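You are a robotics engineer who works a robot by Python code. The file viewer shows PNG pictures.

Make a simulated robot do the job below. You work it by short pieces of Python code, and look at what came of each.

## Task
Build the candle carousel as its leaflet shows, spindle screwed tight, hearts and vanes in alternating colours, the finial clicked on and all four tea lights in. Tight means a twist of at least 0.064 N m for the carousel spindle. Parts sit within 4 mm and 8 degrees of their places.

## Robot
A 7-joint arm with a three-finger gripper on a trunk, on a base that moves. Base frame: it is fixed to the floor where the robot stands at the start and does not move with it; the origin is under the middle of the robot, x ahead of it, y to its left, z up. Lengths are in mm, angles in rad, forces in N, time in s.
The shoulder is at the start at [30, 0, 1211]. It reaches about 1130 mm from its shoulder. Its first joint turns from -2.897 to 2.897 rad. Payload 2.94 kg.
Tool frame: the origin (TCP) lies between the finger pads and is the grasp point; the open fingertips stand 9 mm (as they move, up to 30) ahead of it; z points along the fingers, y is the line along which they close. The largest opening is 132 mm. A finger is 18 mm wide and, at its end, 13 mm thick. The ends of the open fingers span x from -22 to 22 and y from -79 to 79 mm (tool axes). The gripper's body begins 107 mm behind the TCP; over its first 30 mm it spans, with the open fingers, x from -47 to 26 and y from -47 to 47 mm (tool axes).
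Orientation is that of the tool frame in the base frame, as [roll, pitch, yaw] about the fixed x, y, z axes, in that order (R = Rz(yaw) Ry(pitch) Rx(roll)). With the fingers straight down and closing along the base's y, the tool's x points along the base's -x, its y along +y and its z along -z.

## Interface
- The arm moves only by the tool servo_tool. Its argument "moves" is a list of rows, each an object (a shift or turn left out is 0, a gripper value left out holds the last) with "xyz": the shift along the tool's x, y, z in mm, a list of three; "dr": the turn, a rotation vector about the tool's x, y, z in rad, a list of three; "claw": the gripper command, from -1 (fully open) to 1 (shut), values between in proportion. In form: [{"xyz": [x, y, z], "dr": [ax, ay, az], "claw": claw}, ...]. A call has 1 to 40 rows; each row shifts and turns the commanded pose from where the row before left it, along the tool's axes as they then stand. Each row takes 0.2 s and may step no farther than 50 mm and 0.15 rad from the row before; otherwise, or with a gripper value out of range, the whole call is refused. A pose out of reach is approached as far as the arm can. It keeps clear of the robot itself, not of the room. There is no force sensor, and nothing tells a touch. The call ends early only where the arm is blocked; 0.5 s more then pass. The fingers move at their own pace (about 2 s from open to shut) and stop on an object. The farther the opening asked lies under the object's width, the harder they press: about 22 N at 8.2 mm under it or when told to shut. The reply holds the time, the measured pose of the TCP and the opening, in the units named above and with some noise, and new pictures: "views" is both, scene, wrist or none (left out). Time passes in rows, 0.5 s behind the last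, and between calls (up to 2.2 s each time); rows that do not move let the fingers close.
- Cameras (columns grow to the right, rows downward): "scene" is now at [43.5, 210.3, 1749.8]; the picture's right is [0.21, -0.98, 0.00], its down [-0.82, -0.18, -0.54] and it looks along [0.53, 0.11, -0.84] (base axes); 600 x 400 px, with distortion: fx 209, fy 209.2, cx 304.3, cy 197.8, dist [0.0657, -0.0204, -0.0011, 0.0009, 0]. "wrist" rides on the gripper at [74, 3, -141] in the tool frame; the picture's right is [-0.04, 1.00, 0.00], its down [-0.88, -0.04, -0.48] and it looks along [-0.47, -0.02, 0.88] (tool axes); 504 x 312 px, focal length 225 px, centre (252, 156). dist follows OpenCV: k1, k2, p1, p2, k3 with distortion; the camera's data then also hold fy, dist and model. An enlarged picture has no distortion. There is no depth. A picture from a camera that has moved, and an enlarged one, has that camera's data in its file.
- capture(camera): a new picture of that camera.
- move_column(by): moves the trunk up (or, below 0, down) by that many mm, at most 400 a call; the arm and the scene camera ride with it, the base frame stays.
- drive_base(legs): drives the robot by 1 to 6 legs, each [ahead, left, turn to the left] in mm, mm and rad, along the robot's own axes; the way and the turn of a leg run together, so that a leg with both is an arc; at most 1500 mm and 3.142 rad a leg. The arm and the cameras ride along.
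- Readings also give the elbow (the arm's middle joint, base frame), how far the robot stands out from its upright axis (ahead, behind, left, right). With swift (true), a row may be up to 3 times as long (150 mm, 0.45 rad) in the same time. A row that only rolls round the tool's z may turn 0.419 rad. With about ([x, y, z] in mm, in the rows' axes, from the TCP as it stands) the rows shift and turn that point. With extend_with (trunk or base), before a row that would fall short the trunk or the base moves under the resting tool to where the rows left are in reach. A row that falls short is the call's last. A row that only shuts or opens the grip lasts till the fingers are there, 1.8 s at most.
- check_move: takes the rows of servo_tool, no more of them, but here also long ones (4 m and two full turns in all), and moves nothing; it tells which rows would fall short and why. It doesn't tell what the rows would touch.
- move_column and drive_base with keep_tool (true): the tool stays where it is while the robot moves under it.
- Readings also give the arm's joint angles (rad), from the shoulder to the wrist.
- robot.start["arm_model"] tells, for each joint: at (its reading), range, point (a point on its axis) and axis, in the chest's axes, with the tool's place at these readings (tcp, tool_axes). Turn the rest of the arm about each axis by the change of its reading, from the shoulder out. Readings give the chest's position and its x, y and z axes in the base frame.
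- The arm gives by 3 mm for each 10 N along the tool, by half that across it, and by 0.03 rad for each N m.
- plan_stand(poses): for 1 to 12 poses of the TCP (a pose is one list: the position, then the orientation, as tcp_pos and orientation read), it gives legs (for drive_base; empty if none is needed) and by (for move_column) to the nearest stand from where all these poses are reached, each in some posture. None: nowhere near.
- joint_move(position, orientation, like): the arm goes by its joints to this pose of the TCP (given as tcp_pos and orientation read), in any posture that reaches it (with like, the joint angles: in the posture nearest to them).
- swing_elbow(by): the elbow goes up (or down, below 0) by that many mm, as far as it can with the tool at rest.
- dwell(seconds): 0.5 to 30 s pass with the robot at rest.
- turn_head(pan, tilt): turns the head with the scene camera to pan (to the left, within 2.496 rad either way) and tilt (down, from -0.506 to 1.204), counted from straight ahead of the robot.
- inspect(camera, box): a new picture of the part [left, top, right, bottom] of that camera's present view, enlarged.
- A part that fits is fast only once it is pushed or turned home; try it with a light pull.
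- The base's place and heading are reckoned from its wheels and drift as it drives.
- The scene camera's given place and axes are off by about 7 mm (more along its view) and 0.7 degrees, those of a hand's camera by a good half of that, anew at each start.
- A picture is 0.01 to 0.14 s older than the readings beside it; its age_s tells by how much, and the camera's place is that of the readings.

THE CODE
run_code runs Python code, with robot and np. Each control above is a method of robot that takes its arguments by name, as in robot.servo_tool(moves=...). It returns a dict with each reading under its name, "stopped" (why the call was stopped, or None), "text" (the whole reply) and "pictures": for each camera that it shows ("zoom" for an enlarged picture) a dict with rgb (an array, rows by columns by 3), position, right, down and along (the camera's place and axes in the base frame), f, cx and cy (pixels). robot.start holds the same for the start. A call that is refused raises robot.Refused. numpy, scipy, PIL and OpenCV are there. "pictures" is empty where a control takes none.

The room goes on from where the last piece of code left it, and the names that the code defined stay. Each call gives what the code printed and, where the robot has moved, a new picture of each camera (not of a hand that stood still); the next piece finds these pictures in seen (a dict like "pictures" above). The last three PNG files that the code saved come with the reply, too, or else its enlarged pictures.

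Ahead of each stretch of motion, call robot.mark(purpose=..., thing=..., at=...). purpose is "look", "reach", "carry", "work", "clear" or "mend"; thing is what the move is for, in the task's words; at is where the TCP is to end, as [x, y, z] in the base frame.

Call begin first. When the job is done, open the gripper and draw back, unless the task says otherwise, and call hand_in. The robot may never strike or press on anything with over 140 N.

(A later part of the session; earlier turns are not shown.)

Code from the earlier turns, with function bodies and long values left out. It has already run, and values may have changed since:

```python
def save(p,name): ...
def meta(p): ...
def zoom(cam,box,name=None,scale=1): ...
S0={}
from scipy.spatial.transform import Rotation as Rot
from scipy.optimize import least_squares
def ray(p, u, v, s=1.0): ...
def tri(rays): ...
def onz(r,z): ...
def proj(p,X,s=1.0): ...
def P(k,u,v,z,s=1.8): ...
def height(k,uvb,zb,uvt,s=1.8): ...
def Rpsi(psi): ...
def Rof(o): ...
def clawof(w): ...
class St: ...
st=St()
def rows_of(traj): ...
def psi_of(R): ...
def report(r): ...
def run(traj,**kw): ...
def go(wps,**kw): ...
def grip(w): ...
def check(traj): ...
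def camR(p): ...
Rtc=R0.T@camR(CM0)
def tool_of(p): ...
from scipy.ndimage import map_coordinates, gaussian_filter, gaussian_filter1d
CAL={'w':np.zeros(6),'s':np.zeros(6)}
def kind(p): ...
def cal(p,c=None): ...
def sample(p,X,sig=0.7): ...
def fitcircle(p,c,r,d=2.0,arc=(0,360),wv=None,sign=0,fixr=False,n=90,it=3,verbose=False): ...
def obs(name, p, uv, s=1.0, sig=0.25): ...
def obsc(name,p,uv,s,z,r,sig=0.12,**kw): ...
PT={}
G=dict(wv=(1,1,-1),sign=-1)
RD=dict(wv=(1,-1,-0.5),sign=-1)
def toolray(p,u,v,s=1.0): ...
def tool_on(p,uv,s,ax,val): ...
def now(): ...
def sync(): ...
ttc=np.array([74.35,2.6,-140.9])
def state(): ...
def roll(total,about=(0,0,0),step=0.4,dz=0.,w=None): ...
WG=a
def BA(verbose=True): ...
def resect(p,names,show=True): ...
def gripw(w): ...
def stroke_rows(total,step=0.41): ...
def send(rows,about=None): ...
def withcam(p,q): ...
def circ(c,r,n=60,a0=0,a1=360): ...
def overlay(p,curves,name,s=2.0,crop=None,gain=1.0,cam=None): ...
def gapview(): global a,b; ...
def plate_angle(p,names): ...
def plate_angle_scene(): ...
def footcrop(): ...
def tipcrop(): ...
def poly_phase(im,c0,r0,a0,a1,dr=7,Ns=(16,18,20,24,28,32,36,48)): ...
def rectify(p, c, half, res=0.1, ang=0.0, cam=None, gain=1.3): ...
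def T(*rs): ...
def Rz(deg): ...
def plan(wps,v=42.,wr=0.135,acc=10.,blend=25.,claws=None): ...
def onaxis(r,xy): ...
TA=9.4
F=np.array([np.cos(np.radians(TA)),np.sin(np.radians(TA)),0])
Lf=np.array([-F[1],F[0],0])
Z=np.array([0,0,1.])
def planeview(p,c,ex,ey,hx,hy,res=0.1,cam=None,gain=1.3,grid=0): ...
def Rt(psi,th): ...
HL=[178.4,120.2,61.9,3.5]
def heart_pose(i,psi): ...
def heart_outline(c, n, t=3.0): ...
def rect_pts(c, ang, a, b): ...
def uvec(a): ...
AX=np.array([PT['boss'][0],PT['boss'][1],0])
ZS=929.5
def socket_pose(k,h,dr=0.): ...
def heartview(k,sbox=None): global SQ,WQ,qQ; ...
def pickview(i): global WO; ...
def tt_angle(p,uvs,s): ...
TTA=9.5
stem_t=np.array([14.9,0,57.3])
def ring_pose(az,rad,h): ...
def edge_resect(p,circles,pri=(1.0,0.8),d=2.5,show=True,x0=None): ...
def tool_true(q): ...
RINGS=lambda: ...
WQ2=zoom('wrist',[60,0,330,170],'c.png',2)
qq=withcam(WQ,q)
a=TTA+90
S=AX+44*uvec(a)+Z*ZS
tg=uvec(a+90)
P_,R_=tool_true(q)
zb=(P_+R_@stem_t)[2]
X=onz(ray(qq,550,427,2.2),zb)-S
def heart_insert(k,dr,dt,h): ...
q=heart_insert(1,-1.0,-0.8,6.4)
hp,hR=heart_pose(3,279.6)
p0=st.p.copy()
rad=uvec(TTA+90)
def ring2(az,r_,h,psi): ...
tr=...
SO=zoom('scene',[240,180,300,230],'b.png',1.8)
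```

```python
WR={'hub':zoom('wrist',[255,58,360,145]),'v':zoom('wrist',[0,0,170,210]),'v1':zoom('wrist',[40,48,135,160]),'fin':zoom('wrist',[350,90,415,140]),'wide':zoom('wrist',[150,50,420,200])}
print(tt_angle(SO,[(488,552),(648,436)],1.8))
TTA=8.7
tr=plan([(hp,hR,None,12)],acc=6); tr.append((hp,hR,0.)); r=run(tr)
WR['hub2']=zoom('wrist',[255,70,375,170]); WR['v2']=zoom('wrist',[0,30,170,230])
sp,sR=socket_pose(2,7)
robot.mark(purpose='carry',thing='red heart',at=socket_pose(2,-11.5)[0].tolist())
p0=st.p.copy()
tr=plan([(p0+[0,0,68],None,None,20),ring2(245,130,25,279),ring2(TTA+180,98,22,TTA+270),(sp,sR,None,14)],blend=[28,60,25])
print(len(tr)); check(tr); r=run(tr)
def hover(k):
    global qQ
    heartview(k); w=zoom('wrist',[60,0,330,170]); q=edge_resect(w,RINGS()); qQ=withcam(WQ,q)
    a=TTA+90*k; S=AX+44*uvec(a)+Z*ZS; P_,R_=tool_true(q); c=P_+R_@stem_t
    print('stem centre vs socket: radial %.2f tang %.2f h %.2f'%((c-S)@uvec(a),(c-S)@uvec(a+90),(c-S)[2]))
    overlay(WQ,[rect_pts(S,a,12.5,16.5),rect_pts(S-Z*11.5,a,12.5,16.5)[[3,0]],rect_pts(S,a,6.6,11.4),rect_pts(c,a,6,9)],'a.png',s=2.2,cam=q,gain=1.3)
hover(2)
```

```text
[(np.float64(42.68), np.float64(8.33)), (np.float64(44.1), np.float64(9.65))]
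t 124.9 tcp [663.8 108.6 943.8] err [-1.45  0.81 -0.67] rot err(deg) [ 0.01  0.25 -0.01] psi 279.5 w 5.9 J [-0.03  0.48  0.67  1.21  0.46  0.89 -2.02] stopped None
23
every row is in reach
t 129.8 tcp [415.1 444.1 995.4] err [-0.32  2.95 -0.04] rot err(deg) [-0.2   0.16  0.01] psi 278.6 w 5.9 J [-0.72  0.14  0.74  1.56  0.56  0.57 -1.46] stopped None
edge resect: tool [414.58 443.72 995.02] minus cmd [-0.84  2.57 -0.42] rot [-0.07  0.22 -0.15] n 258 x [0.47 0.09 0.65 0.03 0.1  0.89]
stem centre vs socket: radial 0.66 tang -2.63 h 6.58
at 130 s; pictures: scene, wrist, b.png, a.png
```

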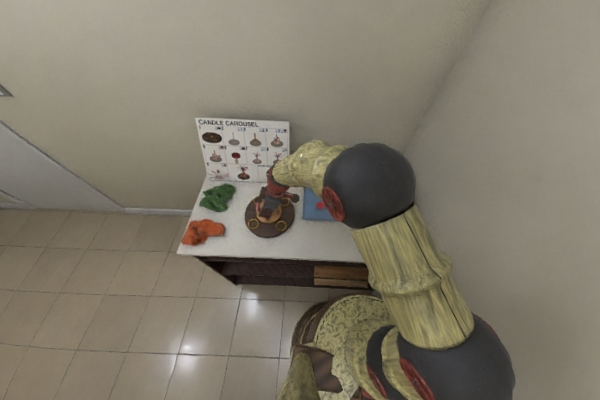

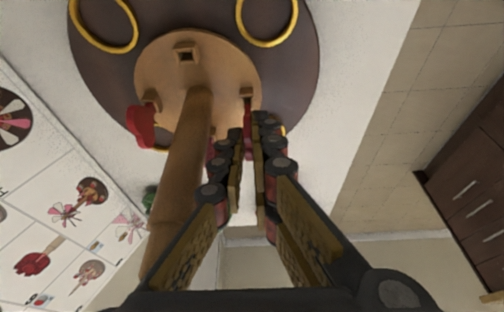

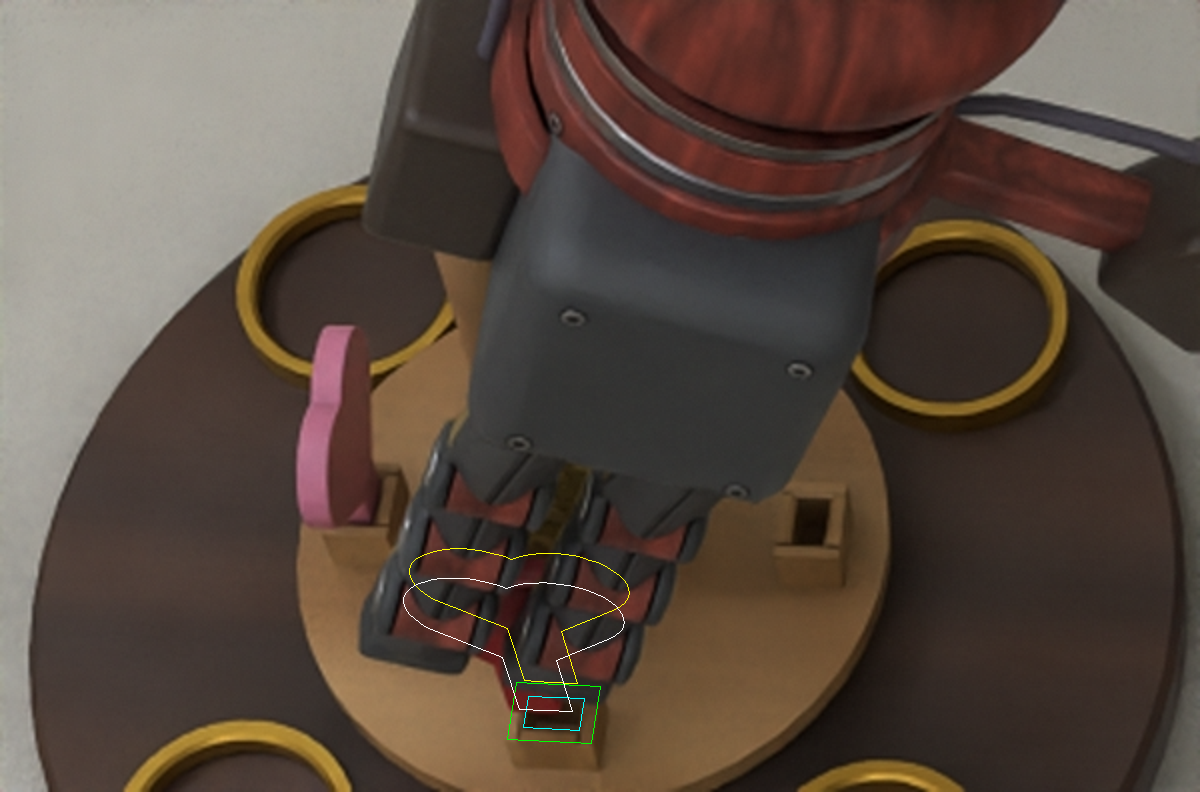

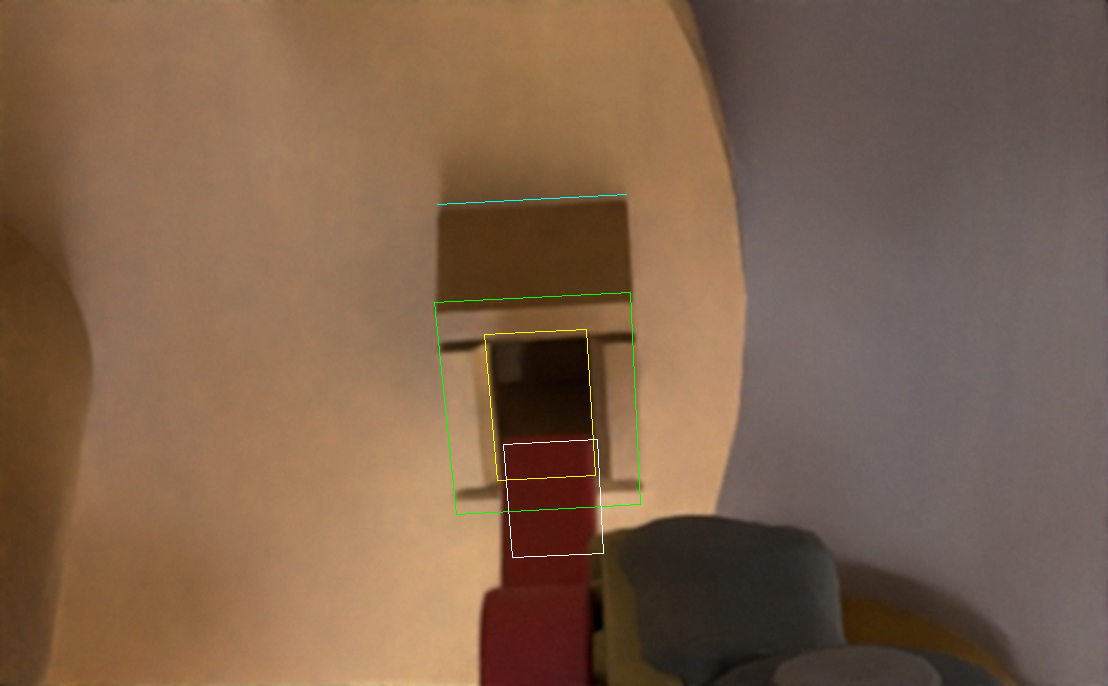

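```python
q=heart_insert(2,-0.35,1.9,6.6)
```

```text
t 131.5 tcp [416.  441.2 977.5] err [-0.05  1.88  1.66] rot err(deg) [-0.06  0.01  0.01] psi 278.7 w 5.9 J [-0.72  0.16  0.77  1.55  0.59  0.55 -1.5 ] stopped None
edge resect: tool [415.44 441.4  977.22] minus cmd [-0.61  2.08  1.38] rot [-0.03 -0.01 -0.03] n 261 x [ 0.31 -0.4   0.51 -1.42  1.72  0.62]
at 132 s; pictures: scene, wrist, a.png, b.png
```

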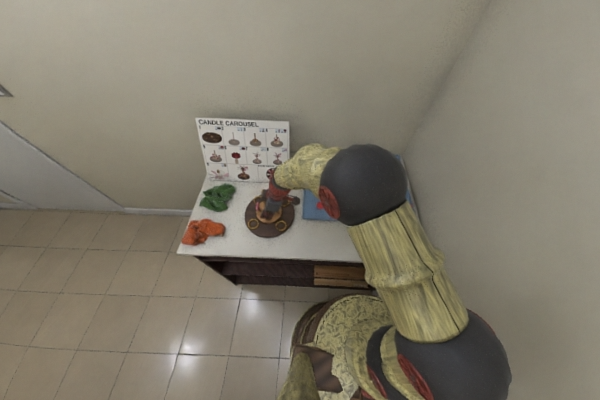

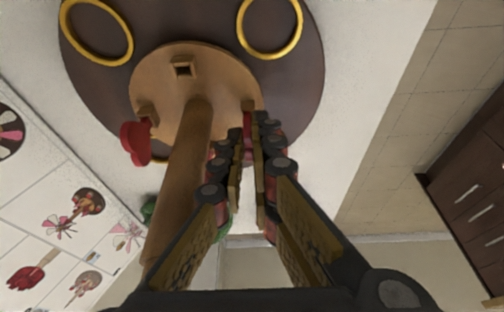

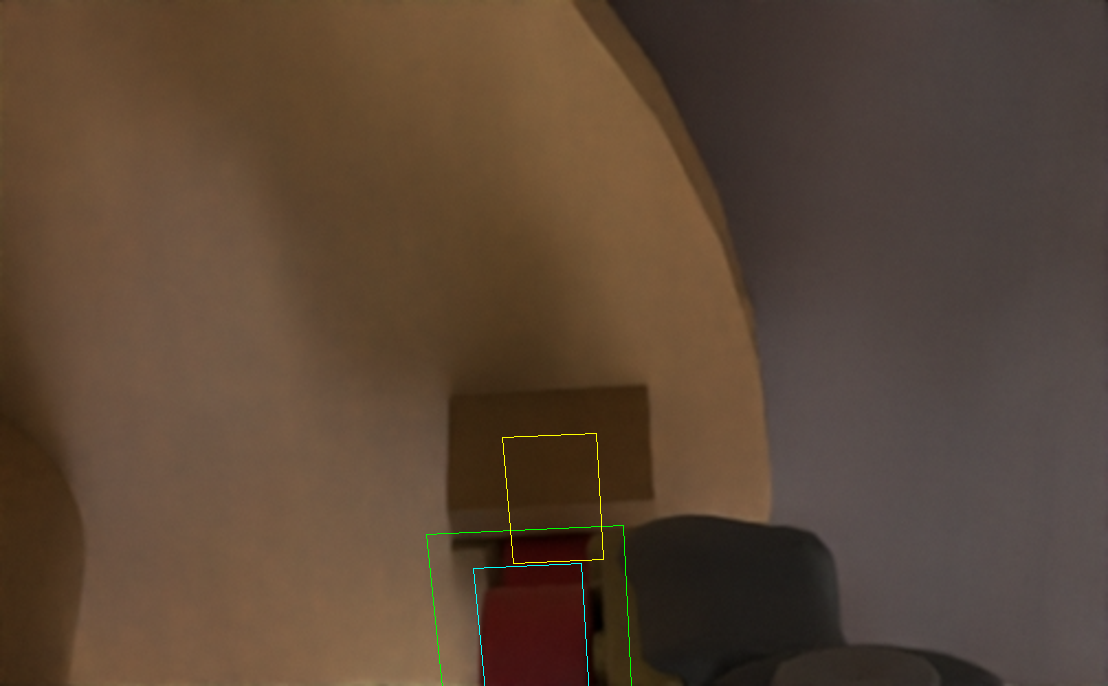

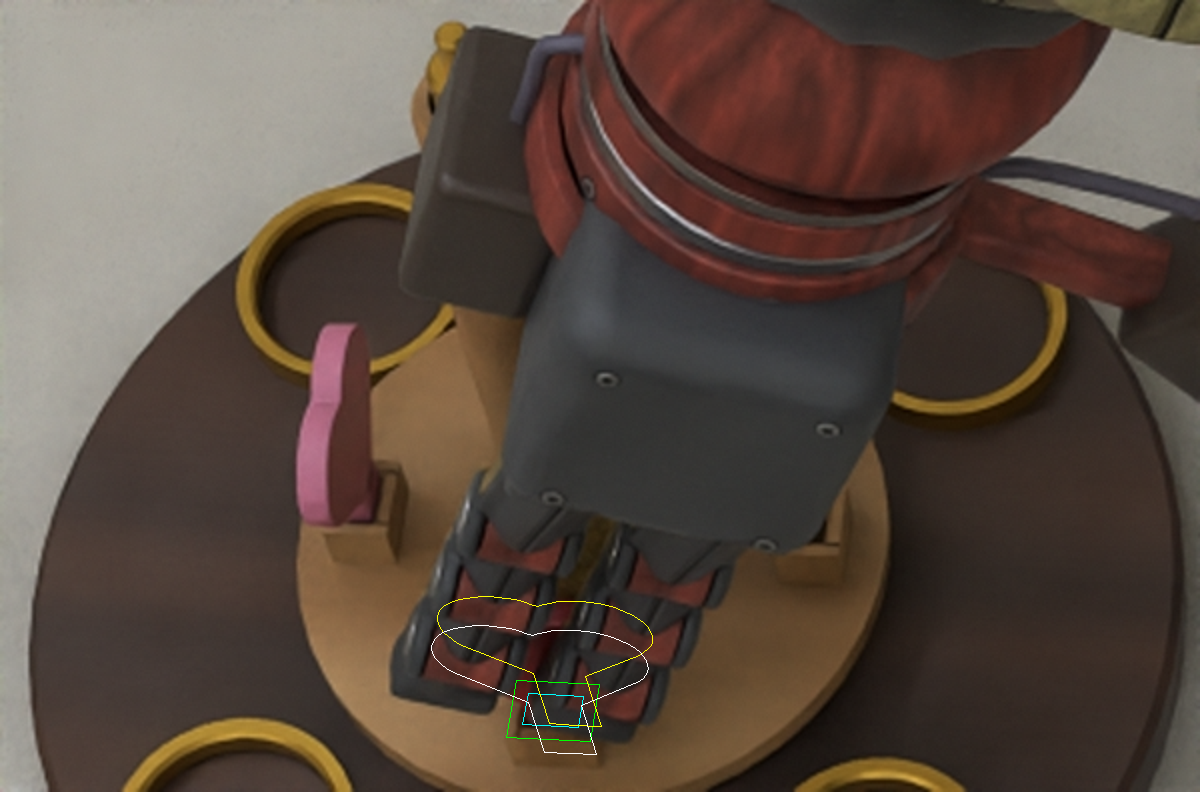

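```python
robot.mark(purpose='clear',thing='red heart',at=(st.p+[0,0,36]).tolist())
gripw(18)
hp,hR=heart_pose(2,279.6)
p0=st.p.copy(); rad=uvec(TTA+180)
tr=plan([(p0+[0,0,36]+rad*2,None,None,14),(p0+[0,0,44]+rad*45+uvec(TTA+270)*20,None,26,25),ring2(250,135,30,279.6),(hp+[0,0,66],hR),(hp+[0,0,32],hR,None,14)],blend=[10,24,60,25])
print(len(tr)); check(tr)
robot.mark(purpose='reach',thing='pink heart',at=hp.tolist())
r=run(tr); p,R=state()
pickview(2)
SO=zoom('scene',[240,180,300,230],'b.png',1.8)
```

```text
t 132.5 tcp [417.  441.2 975.2] err [ 0.95  1.88 -0.64] rot err(deg) [ 0.04  0.09 -0.03] psi 278.6 w 18.2 J [-0.72  0.16  0.77  1.55  0.59  0.54 -1.5 ] stopped None
22
every row is in reach
t 137.3 tcp [655.2 167.  976.8] err [-0.31  1.63  0.33] rot err(deg) [-0.18  0.    0.03] psi 279.6 w 25.8 J [-0.12  0.42  0.65  1.25  0.45  0.89 -1.92] stopped None
now [655.35 167.13 976.23] err [-0.17  1.76 -0.24] rot [-0.1   0.05  0.07]
at 137 s; pictures: scene, wrist, a.png, b.png
```

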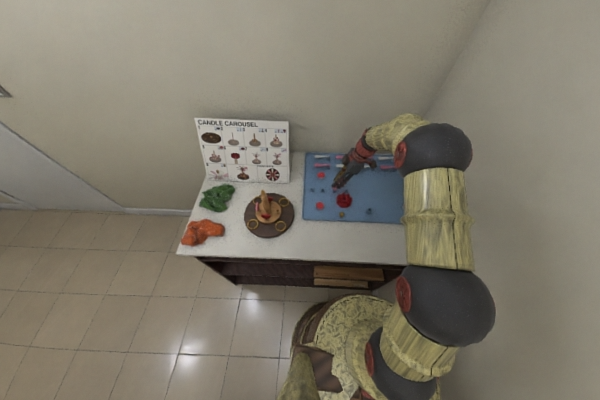

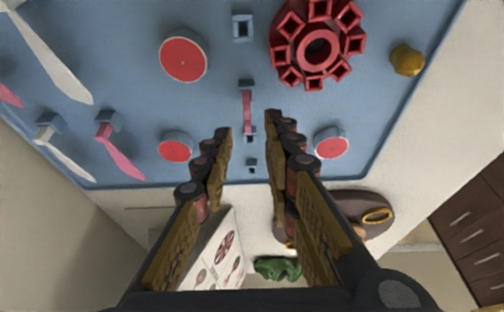

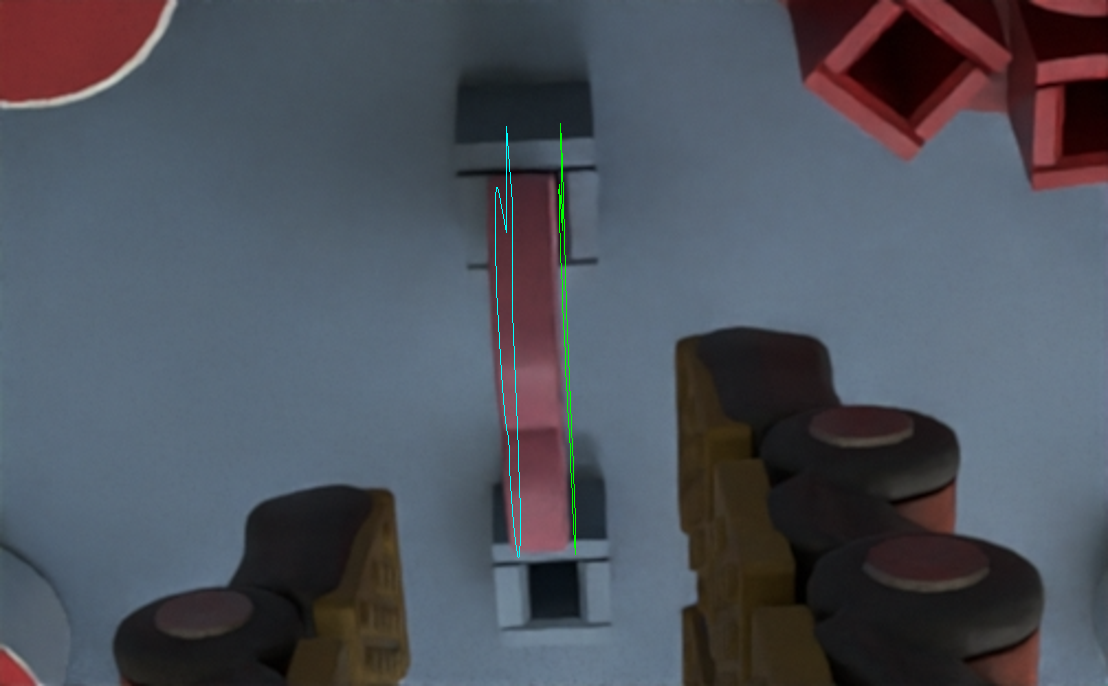

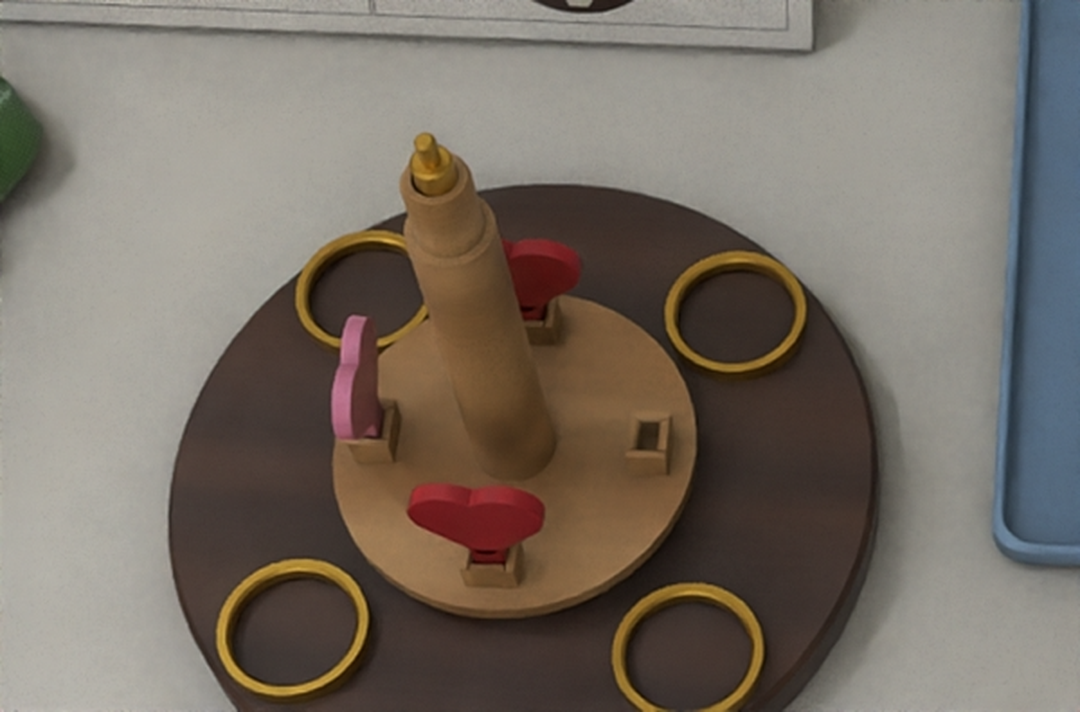

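```python
WS={'hub':zoom('wrist',[255,0,385,98]),'v':zoom('wrist',[0,0,170,190]),'v0':zoom('wrist',[25,100,155,190]),'fin':zoom('wrist',[375,30,440,85]),'wide':zoom('wrist',[140,20,380,175])}
print(tt_angle(SO,[(650,433)],1.8))
hp=hp+hR[:,1]*(-0.75)+uvec(279.6)*0.6
tr=plan([(hp,hR,None,12)],acc=6); tr.append((hp,hR,0.)); r=run(tr)
sp,sR=socket_pose(3,7); sp=sp+[0.5,-1.3,0]
robot.mark(purpose='carry',thing='pink heart',at=socket_pose(3,-11.5)[0].tolist())
p0=st.p.copy()
tr=plan([(p0+[0,0,62],None,None,20),ring2(TTA+270,105,22,TTA+360),(sp,sR,None,14)],blend=[28,30])
print(len(tr)); c=check(tr)
if 'every row is in reach' in c['text']:
    r=run(tr); hover(3)
```

```text
[(np.float64(44.29), np.float64(10.78))]
t 139.7 tcp [655.8 167.6 944.9] err [-0.55  2.7   0.43] rot err(deg) [-0.36  0.03  0.1 ] psi 279.7 w 6.1 J [-0.12  0.46  0.67  1.23  0.47  0.85 -1.95] stopped None
23
every row is in reach
t 144.7 tcp [470.5 412.  997.6] err [-0.25  2.61  2.16] rot err(deg) [ 0.02  0.06 -0.12] psi 8.6 w 6.1 J [-0.67  0.49  0.59  1.16  0.18  1.21 -2.71] stopped None
edge resect: tool [469.48 410.73 996.91] minus cmd [-1.27  1.34  1.47] rot [-0.06  0.15 -0.06] n 243 x [ 0.3   0.05 -0.12 -0.58 -0.11 -0.22]
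stem centre vs socket: radial -0.13 tang -0.92 h 8.48
at 145 s; pictures: scene, wrist, b.png, a.png
```

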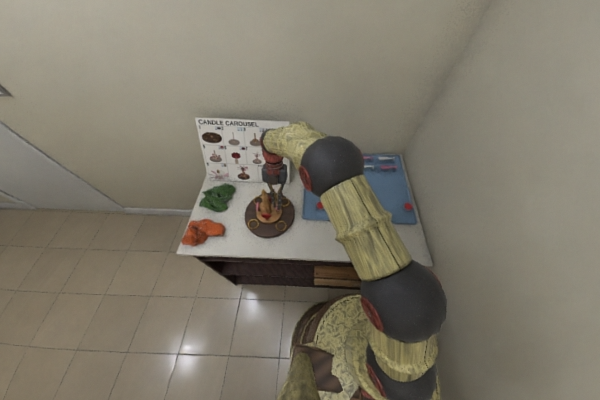

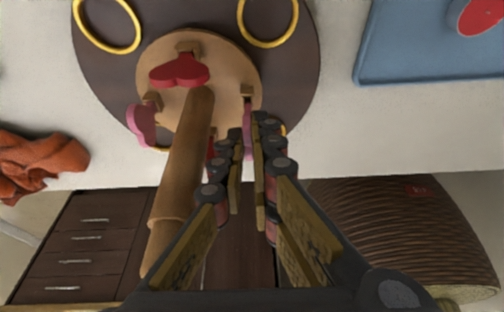

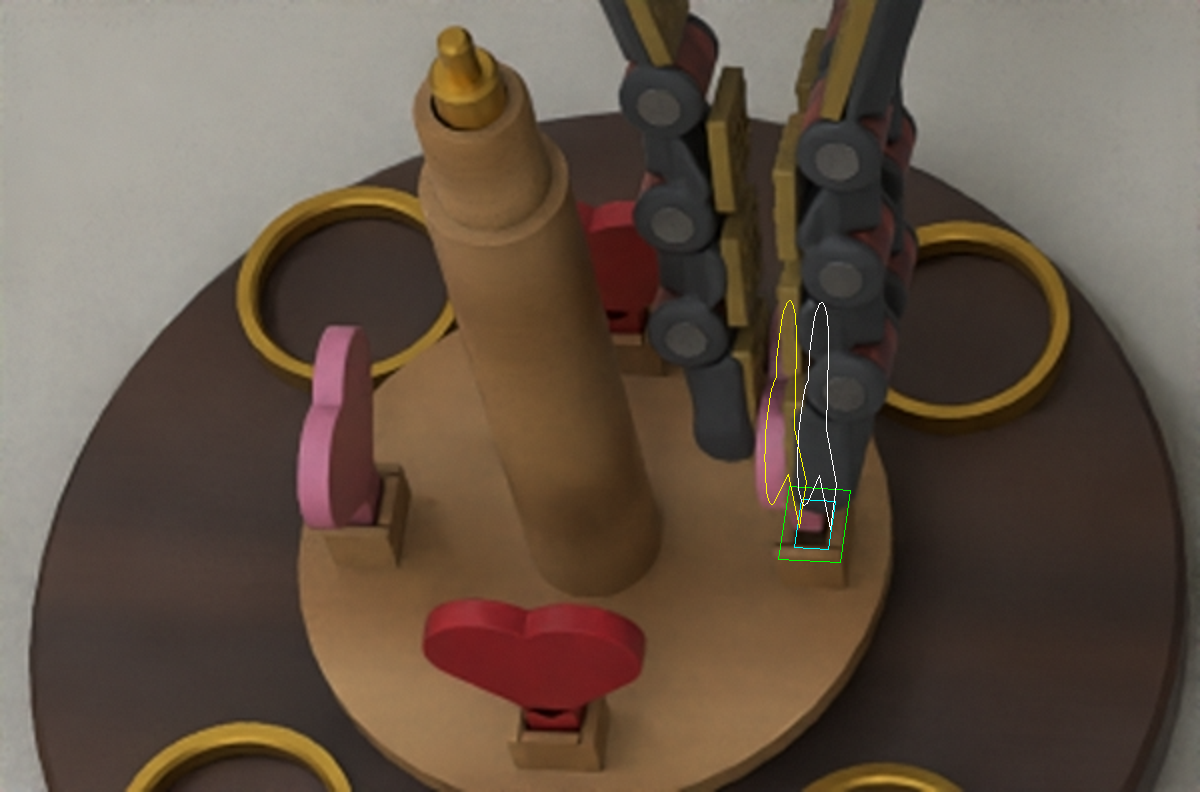

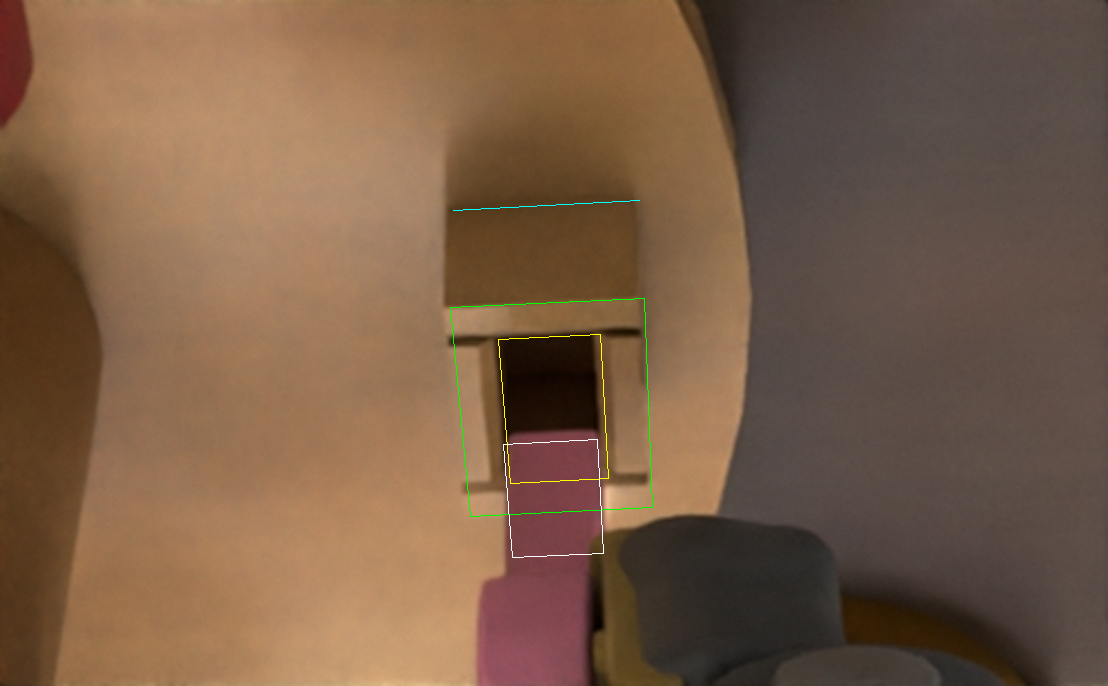

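```python
q=heart_insert(3,-0.3,0.3,8.2)
```

```text
t 146.4 tcp [470.  412.6 978.3] err [-1.    2.87  4.06] rot err(deg) [ 0.13  0.07 -0.04] psi 8.7 w 6.1 J [-0.67  0.52  0.6   1.15  0.19  1.19 -2.72] stopped None
edge resect: tool [469.78 411.33 977.81] minus cmd [-1.22  1.6   3.57] rot [ 0.04  0.16 -0.09] n 262 x [ 0.17  0.23 -0.84 -0.27  0.01  0.08]
at 146 s; pictures: scene, wrist, a.png, b.png
```

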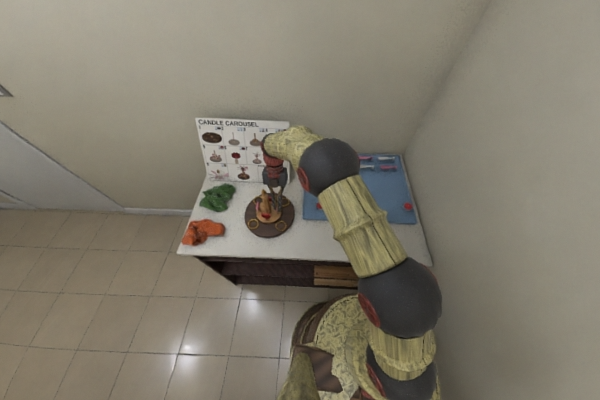

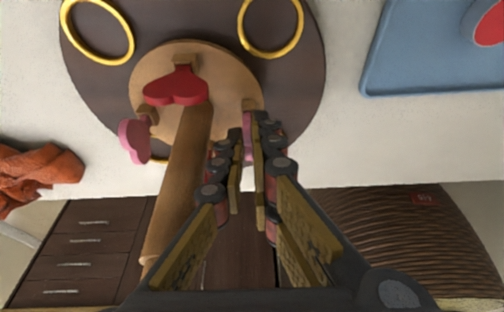

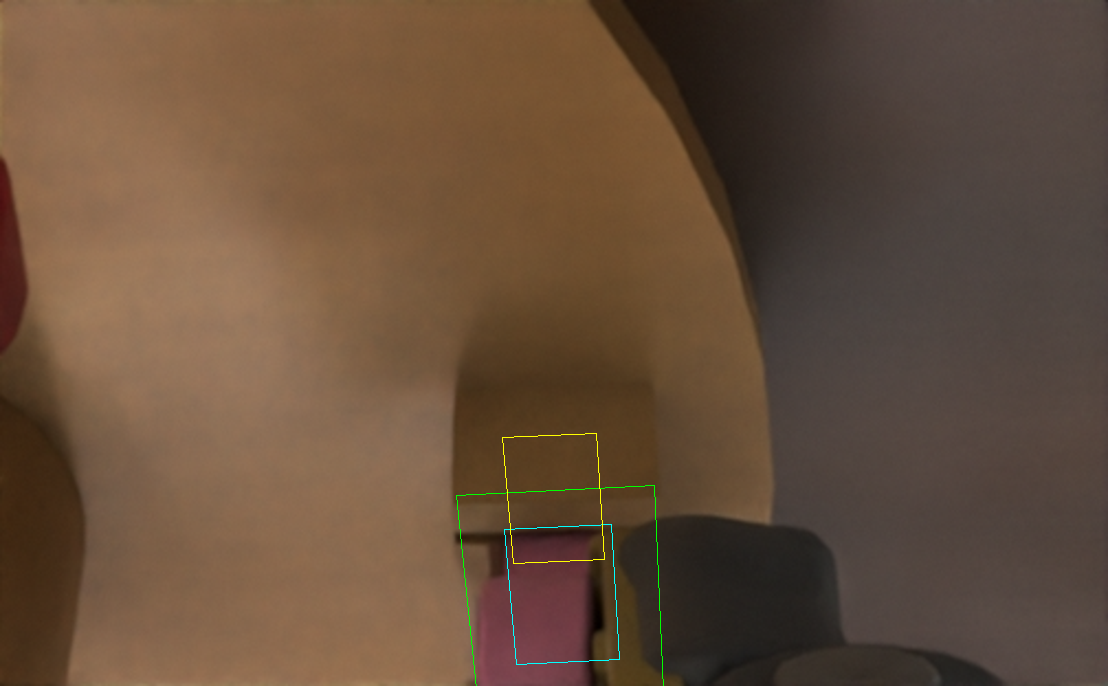

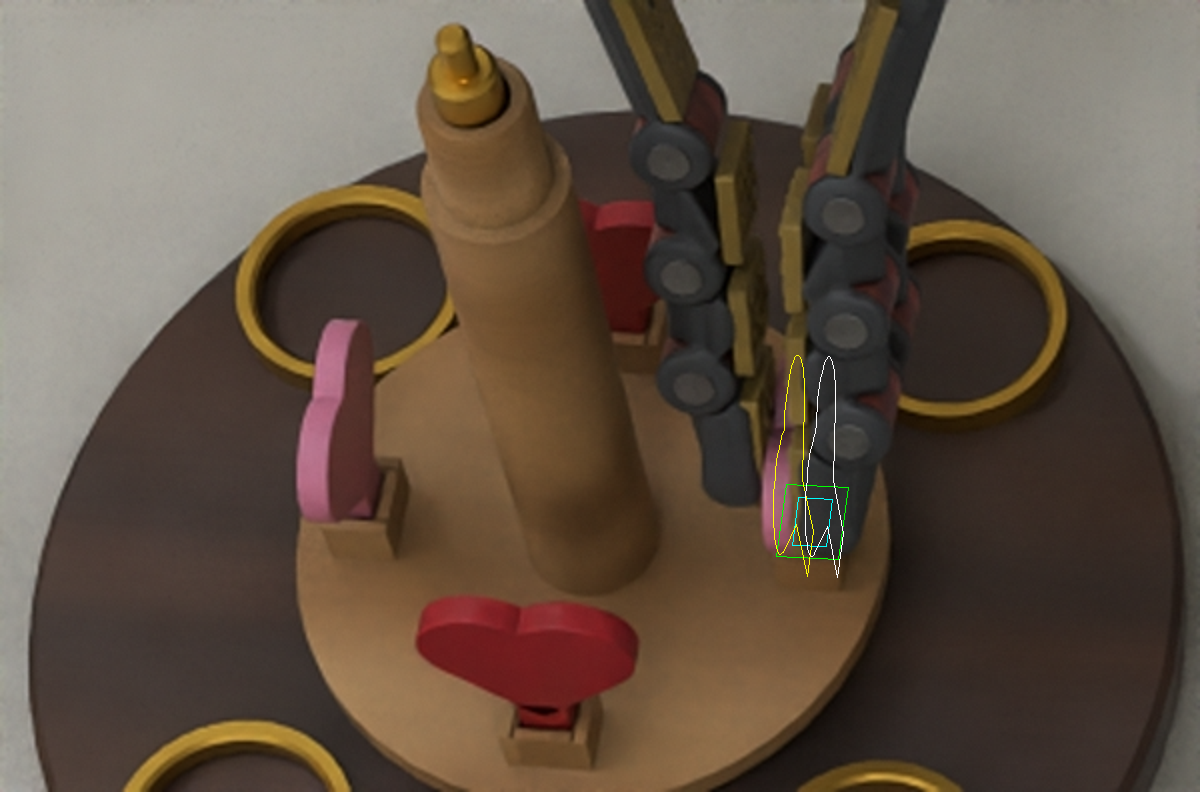

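```python
def boxpts(x,y,z,step=3.):
    g=[np.linspace(a,b,max(2,int(abs(b-a)/step)+1)) for a,b in (x,y,z)]
    P=np.stack(np.meshgrid(*g,indexing='ij'),-1); m=np.zeros(P.shape[:3],bool); m[[0,-1]]=True; m[:,[0,-1]]=True; m[:,:,[0,-1]]=True
    return P[m]
def hand_pts(w,step=3.):
    h=w/2; tz=26.3 if w<60 else 26.3-17*((w-60)/72)**2; out=[]
    for (x0,x1),s in [((-9,9),-1),((4,22),1),((-22,-4),1)]:
        out.append(boxpts((x0,x1),(s*h,s*(h+13)),(tz-20,tz),step)); out.append(boxpts((x0-1,x1+1),(s*h,s*(h+21)),(tz-90,tz-19),step))
        for t in np.linspace(0,1,14): out.append(boxpts((x0,x1),(s*((h+14)*(1-t)+39*t-9),s*((h+14)*(1-t)+39*t+9)),((tz-81)*(1-t)-112*t,)*2,6))
    out+= [boxpts((-27,27),(-47,47),(-172,-107),7),boxpts((-47,-27),(-25,25),(-180,-124),7),boxpts((60,102),(-16,22),(-178,-132),7),boxpts((27,62),(-8,8),(-185,-160),7)]
    a=np.radians(np.arange(0,360,15))
    for z,r_ in [(-180,42),(-200,42),(-220,46),(-240,55),(-268,60),(-295,55)]: out.append(np.stack([r_*np.cos(a),r_*np.sin(a),z+0*a],1))
    return np.vstack(out)
def sd_cyl(c,r_,z0,z1):
    def f(P):
        a=np.hypot(P[:,0]-c[0],P[:,1]-c[1])-r_; b=np.maximum(z0-P[:,2],P[:,2]-z1)
        return np.minimum(np.maximum(a,b),0)+np.hypot(np.maximum(a,0),np.maximum(b,0))
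    return f
def sd_box(c,Rm,half):
    def f(P):
        q=np.abs((P-c)@Rm)-half; return np.linalg.norm(np.maximum(q,0),axis=1)+np.minimum(q.max(1),0)
    return f
OB={}
OB['tube']=lambda P:np.minimum.reduce([sd_cyl(AX,13,900,1049)(P),sd_cyl(AX,10.2,900,1074)(P),sd_cyl(AX,6,900,1082)(P),sd_cyl(AX,3,900,1092)(P)])
OB['disc']=sd_cyl(AX,58,912,918); OB['plate']=sd_cyl(AX,114.5,882,900)
OB['tray']=lambda P:P[:,2]-886
for k in range(4): OB['heart%d'%k]=sd_box(AX+44*uvec(8+90*k)+Z*944,Rz(8+90*k),np.array([5,21,26]))
OB['wallR']=lambda P:P@Lf+316; OB['wallB']=lambda P:943-P@F
lb0,lb1,lt=np.array([587.3,823.8,882]),np.array([655.9,406.6,882]),np.array([784.5,425.7,1160]); e1=(lb0-lb1)/np.linalg.norm(lb0-lb1); e2=lt-lb1; e2-=e1*(e2@e1); hl=np.linalg.norm(e2); e2/=hl
OB['leaflet']=sd_box((lb0+lb1)/2+e2*hl/2,np.stack([e1,e2,np.cross(e1,e2)],1),np.array([213,hl/2+10,4]))
for k in ['tNL','tFL','tM','tR']: OB[k]=sd_cyl(PT[k],19,886,902.6)
OB['hub']=sd_cyl(PT['hub'],38,886,909.2); OB['fin']=sd_cyl(PT['fin'],11,886,914); OB['hold']=sd_cyl(PT['hold'],11,886,913)
for i in range(4): OB['hh%d'%i]=sd_box(F*673.4+Lf*HL[i]+Z*891.5,Rz(TA),np.array([7,10,5.5]))
for k in ['vF0','vF1','vF2','vF3','vB0','vB1','vB2','vB3']: OB[k]=sd_box(PT[k]*[1,1,0]+Lf*35+Z*903,Rz(TA),np.array([13,42,17]))
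def clear(tr,held=None,skip=(),wmin=None,lim=25,sub=2,show=True):
    res={}; p,R,w=st.p,st.R,st.w; cache={}
    for i,(q,Q,u) in enumerate(tr):
        ww=round(max(u,wmin or 0))
        if ww not in cache: cache[ww]=hand_pts(ww) if held is None else np.vstack([hand_pts(ww),held])
        for t in np.arange(1,sub+1)/sub:
            Rm=R@Rot.from_rotvec(Rot.from_matrix(R.T@Q).as_rotvec()*t).as_matrix(); P=cache[ww]@Rm.T+p+(q-p)*t
            for k,f in OB.items():
                if k in skip: continue
                d=f(P).min()
                if k not in res or d<res[k][0]: res[k]=(round(float(d),1),i)
        p,R=q,Q
    out={k:v for k,v in sorted(res.items(),key=lambda kv:kv[1]) if v[0]<lim}
    if show: print('rows',len(tr),'clearance',out)
    return out
def tea_pose(k,psi,th=0,depth=8.):
    R=Rt(psi,th); return PT[k]*[1,1,0]+Z*(902.6-depth)-R@np.array([0,0.2,26.3]),R
robot.mark(purpose='clear',thing='pink heart',at=(st.p+[0,0,36]).tolist())
gripw(18)
tp,tR_=tea_pose('tNL',335)
p0=st.p.copy(); rad=uvec(TTA+270)
tr=plan([(p0+[0,0,36]+rad*2,None,None,14),(p0+[0,0,42]+rad*45,None,56,25),(tp+[0,0,62],tR_),(tp+[0,0,26],tR_,None,14)],blend=[10,24,25])
clear(tr); check(tr)
robot.mark(purpose='reach',thing='tea light',at=tp.tolist())
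r=run(tr)
def tea_look(k):
    w=zoom('wrist',[200,70,304,170]); P_,R_=tool_of(w)
    c,r_,res=fitcircle(w,PT[k],18,d=4,it=4,**RD); ct=R_.T@(c-P_)
    # where the light stands relative to the hand's commanded pose, taking the commanded height as true
    o,d=toolray(w,*proj(cal(w),c)); o=st.p+st.R@o; d=st.R@d; X=onz((o,d),902.6)
    print('light r %.2f res %.2f'%(r_,res),'offset',X-PT[k]*[1,1,0]-Z*902.6); overlay(w,[circ(c,r_)],'a.png',s=2); return X
X=tea_look('tNL')
SO=zoom('scene',[240,180,300,230],'b.png',1.8)
```

```text
t 147.4 tcp [469.3 411.6 975.2] err [-1.7   1.87  0.96] rot err(deg) [ 0.11  0.19 -0.16] psi 8.6 w 17.9 J [-0.67  0.52  0.6   1.15  0.19  1.18 -2.72] stopped None
rows 16 clearance {'tube': (0.3, 4), 'heart3': (1.5, 2), 'tNL': (20.2, 15), 'heart0': (22.9, 0)}
every row is in reach
t 151.4 tcp [546.9 230.4 947.5] err [-1.04  1.68  0.6 ] rot err(deg) [ 0.02  0.12 -0.1 ] psi 334.9 w 56.3 J [-0.42  0.24  0.77  1.44  0.    0.69 -2.29] stopped None
light r 18.17 res 0.03 offset [ 1.95 -0.75  0.  ]
at 151 s; pictures: scene, wrist, a.png, b.png
```

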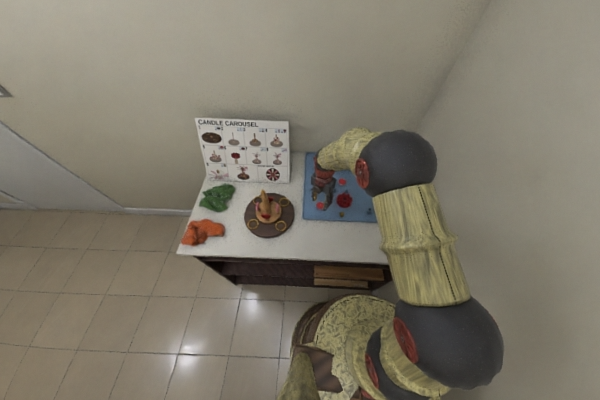

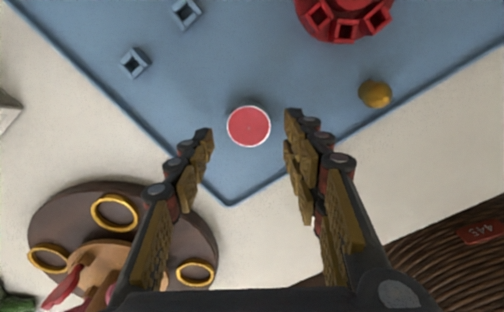

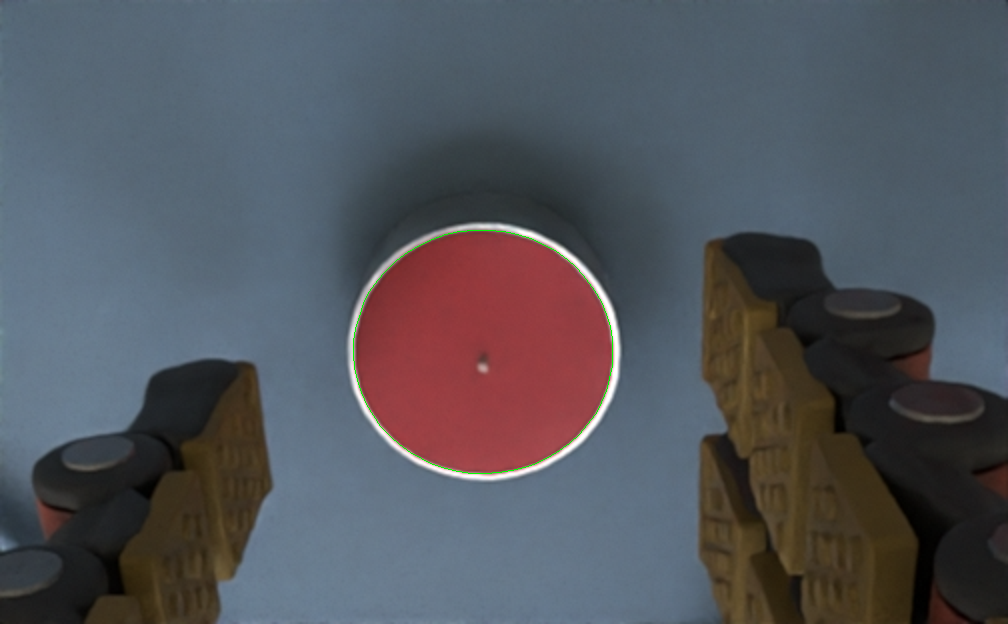

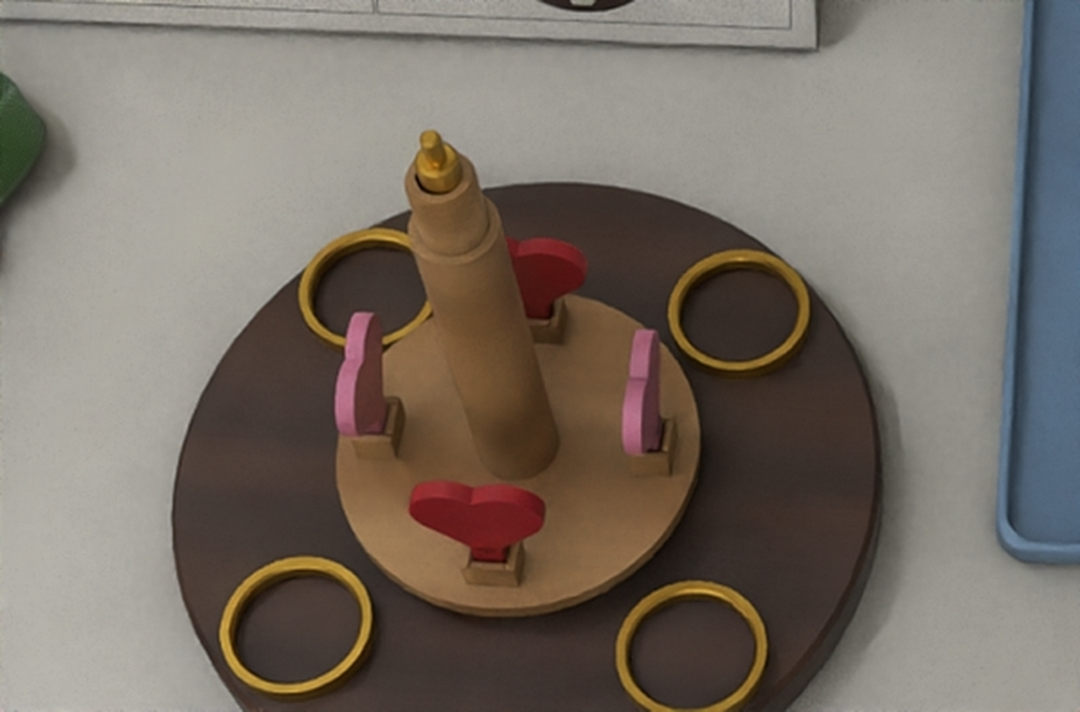

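```python
OFF=np.array([-1.0,1.1,0.])   # true pose minus commanded, typical
def tea_held(R): 
    c=np.array([0,0.2,26.3]); a=np.radians(np.arange(0,360,15)); ring=np.stack([19*np.cos(a),19*np.sin(a),0*a],1)
    return np.vstack([(ring+[0,0,dz])@R+c for dz in (8,-9)])
def ring_target(k,psi,th=0,h=0.,depth=8.):
    R=Rt(psi,th); return PT[k]*[1,1,0]+Z*(900+16.6-depth+h)-R@np.array([0,0.2,26.3])-OFF,R
tp=tp+(X-PT['tNL'])*[1,1,0]
tr=plan([(tp,tR_,None,10)],acc=5); tr.append((tp,tR_,32.)); r=run(tr)
del OB['tNL']
rp,rR=ring_target('rFR',323,h=13)
robot.mark(purpose='carry',thing='tea light',at=ring_target('rFR',323)[0].tolist())
p0=st.p.copy()
tr=plan([(p0+[0,0,55],None,None,20),(rp+[0,0,26],rR),(rp,rR,None,12)],blend=[26,24])
c=clear(tr,tea_held(st.R),skip=['tray'],wmin=38)
assert min(v[0] for v in c.values())>5
r=run(tr)
def ring_look(k,zt=None):
    global WT
    WT=zoom('wrist',[195,85,309,175]); w=zoom('wrist',[60,40,440,260]); q=edge_resect(w,RINGS()); P_,R_=tool_true(q)
    zt=(P_+R_@np.array([0,0.2,26.3]))[2]+8
    qq=withcam(WT,q); c,r_,res=fitcircle(WT,[PT[k][0],PT[k][1],zt+tool_of(WT)[0][2]-P_[2]],18,d=4,it=4,**RD); c=onz(ray(qq,*proj(cal(WT),c)),zt)
    print('light top',c,'r %.2f'%r_,'minus ring',(c-PT[k])[:2])
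    overlay(WT,[circ(c,19),circ(c-Z*16.6,19),circ(PT[k],23.45),circ(PT[k],20)],'a.png',s=2.2,cam=q); return (c-PT[k])*[1,1,0]
e=ring_look('rFR')
print('ring inner',fitcircle(WG,PT['rNR'],20.2,d=1.5,wv=(1,1,-1),sign=1))
```

```text
t 153.9 tcp [548.7 228.5 921.8] err [-1.19  0.53  0.9 ] rot err(deg) [-0.22  0.29 -0.1 ] psi 334.9 w 37.2 J [-0.41  0.28  0.79  1.42  0.    0.65 -2.29] stopped None
rows 14 clearance {'disc': (12.5, 13), 'plate': (12.6, 13), 'heart3': (16.9, 12)}
t 157.2 tcp [528.7 400.9 947.6] err [-0.78  1.3  -0.3 ] rot err(deg) [0.2  0.21 0.33] psi 323.3 w 37.2 J [-0.68  0.42  0.68  1.25  0.01  0.79 -1.83] stopped None
edge resect: tool [527.74 400.53 948.97] minus cmd [-1.75  0.93  1.07] rot [0.21 0.11 0.21] n 162 x [-0.44 -0.25 -0.8  -0.29  1.83 -0.13]
light top [527.29 400.52 930.67] r 18.11 minus ring [-1.07 -0.02]
ring inner (array([405.52, 383.77, 907.37]), np.float64(19.83359963723797), np.float64(0.10812195037609307))
at 157 s; pictures: scene, wrist, a.png
```

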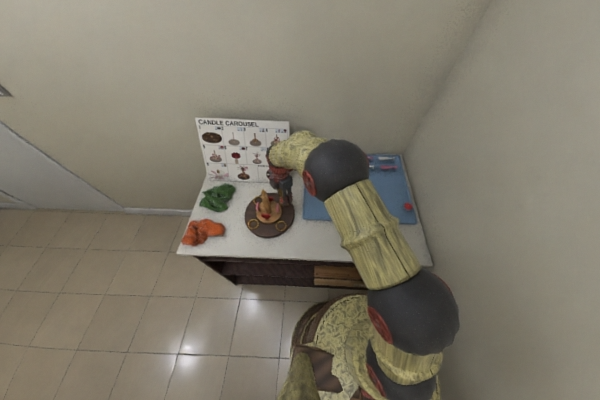

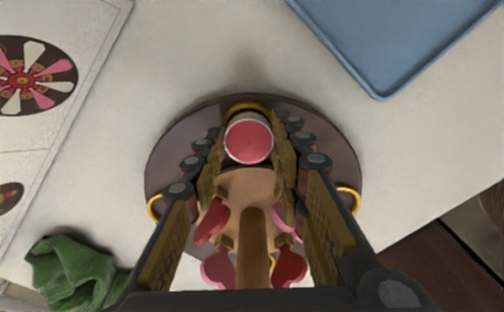

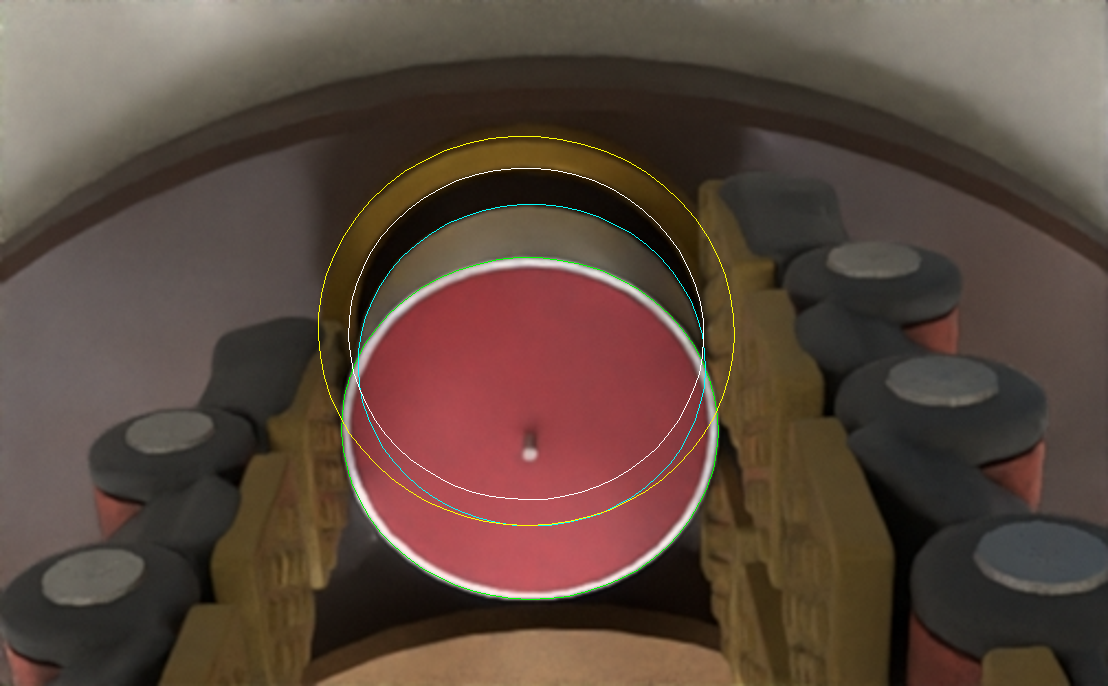

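```python
def tea_set(k,e,dz):
    t0=st.p-e
    r=go([(t0+[0,0,-3],None,None,3),(t0+[0,0,-dz],None,None,4)],acc=3,blend=1)
    return ring_look(k)
e=tea_set('rFR',e,14.8)
b=zoom('scene',[255,188,303,222],'b.png',1.8)
```

```text
t 158.7 tcp [529.4 401.2 936.7] err [-1.16  1.59  3.6 ] rot err(deg) [0.08 0.16 0.16] psi 323.2 w 37.2 J [-0.68  0.44  0.68  1.24  0.01  0.78 -1.83] stopped None
edge resect: tool [528.63 401.07 937.05] minus cmd [-1.92  1.45  3.95] rot [0.26 0.13 0.14] n 173 x [-0.28 -0.17  0.31  0.36  0.78 -0.95]
light top [528.16 401.06 918.75] r 18.12 minus ring [-0.2   0.53]
at 159 s; pictures: scene, wrist, a.png, b.png
```

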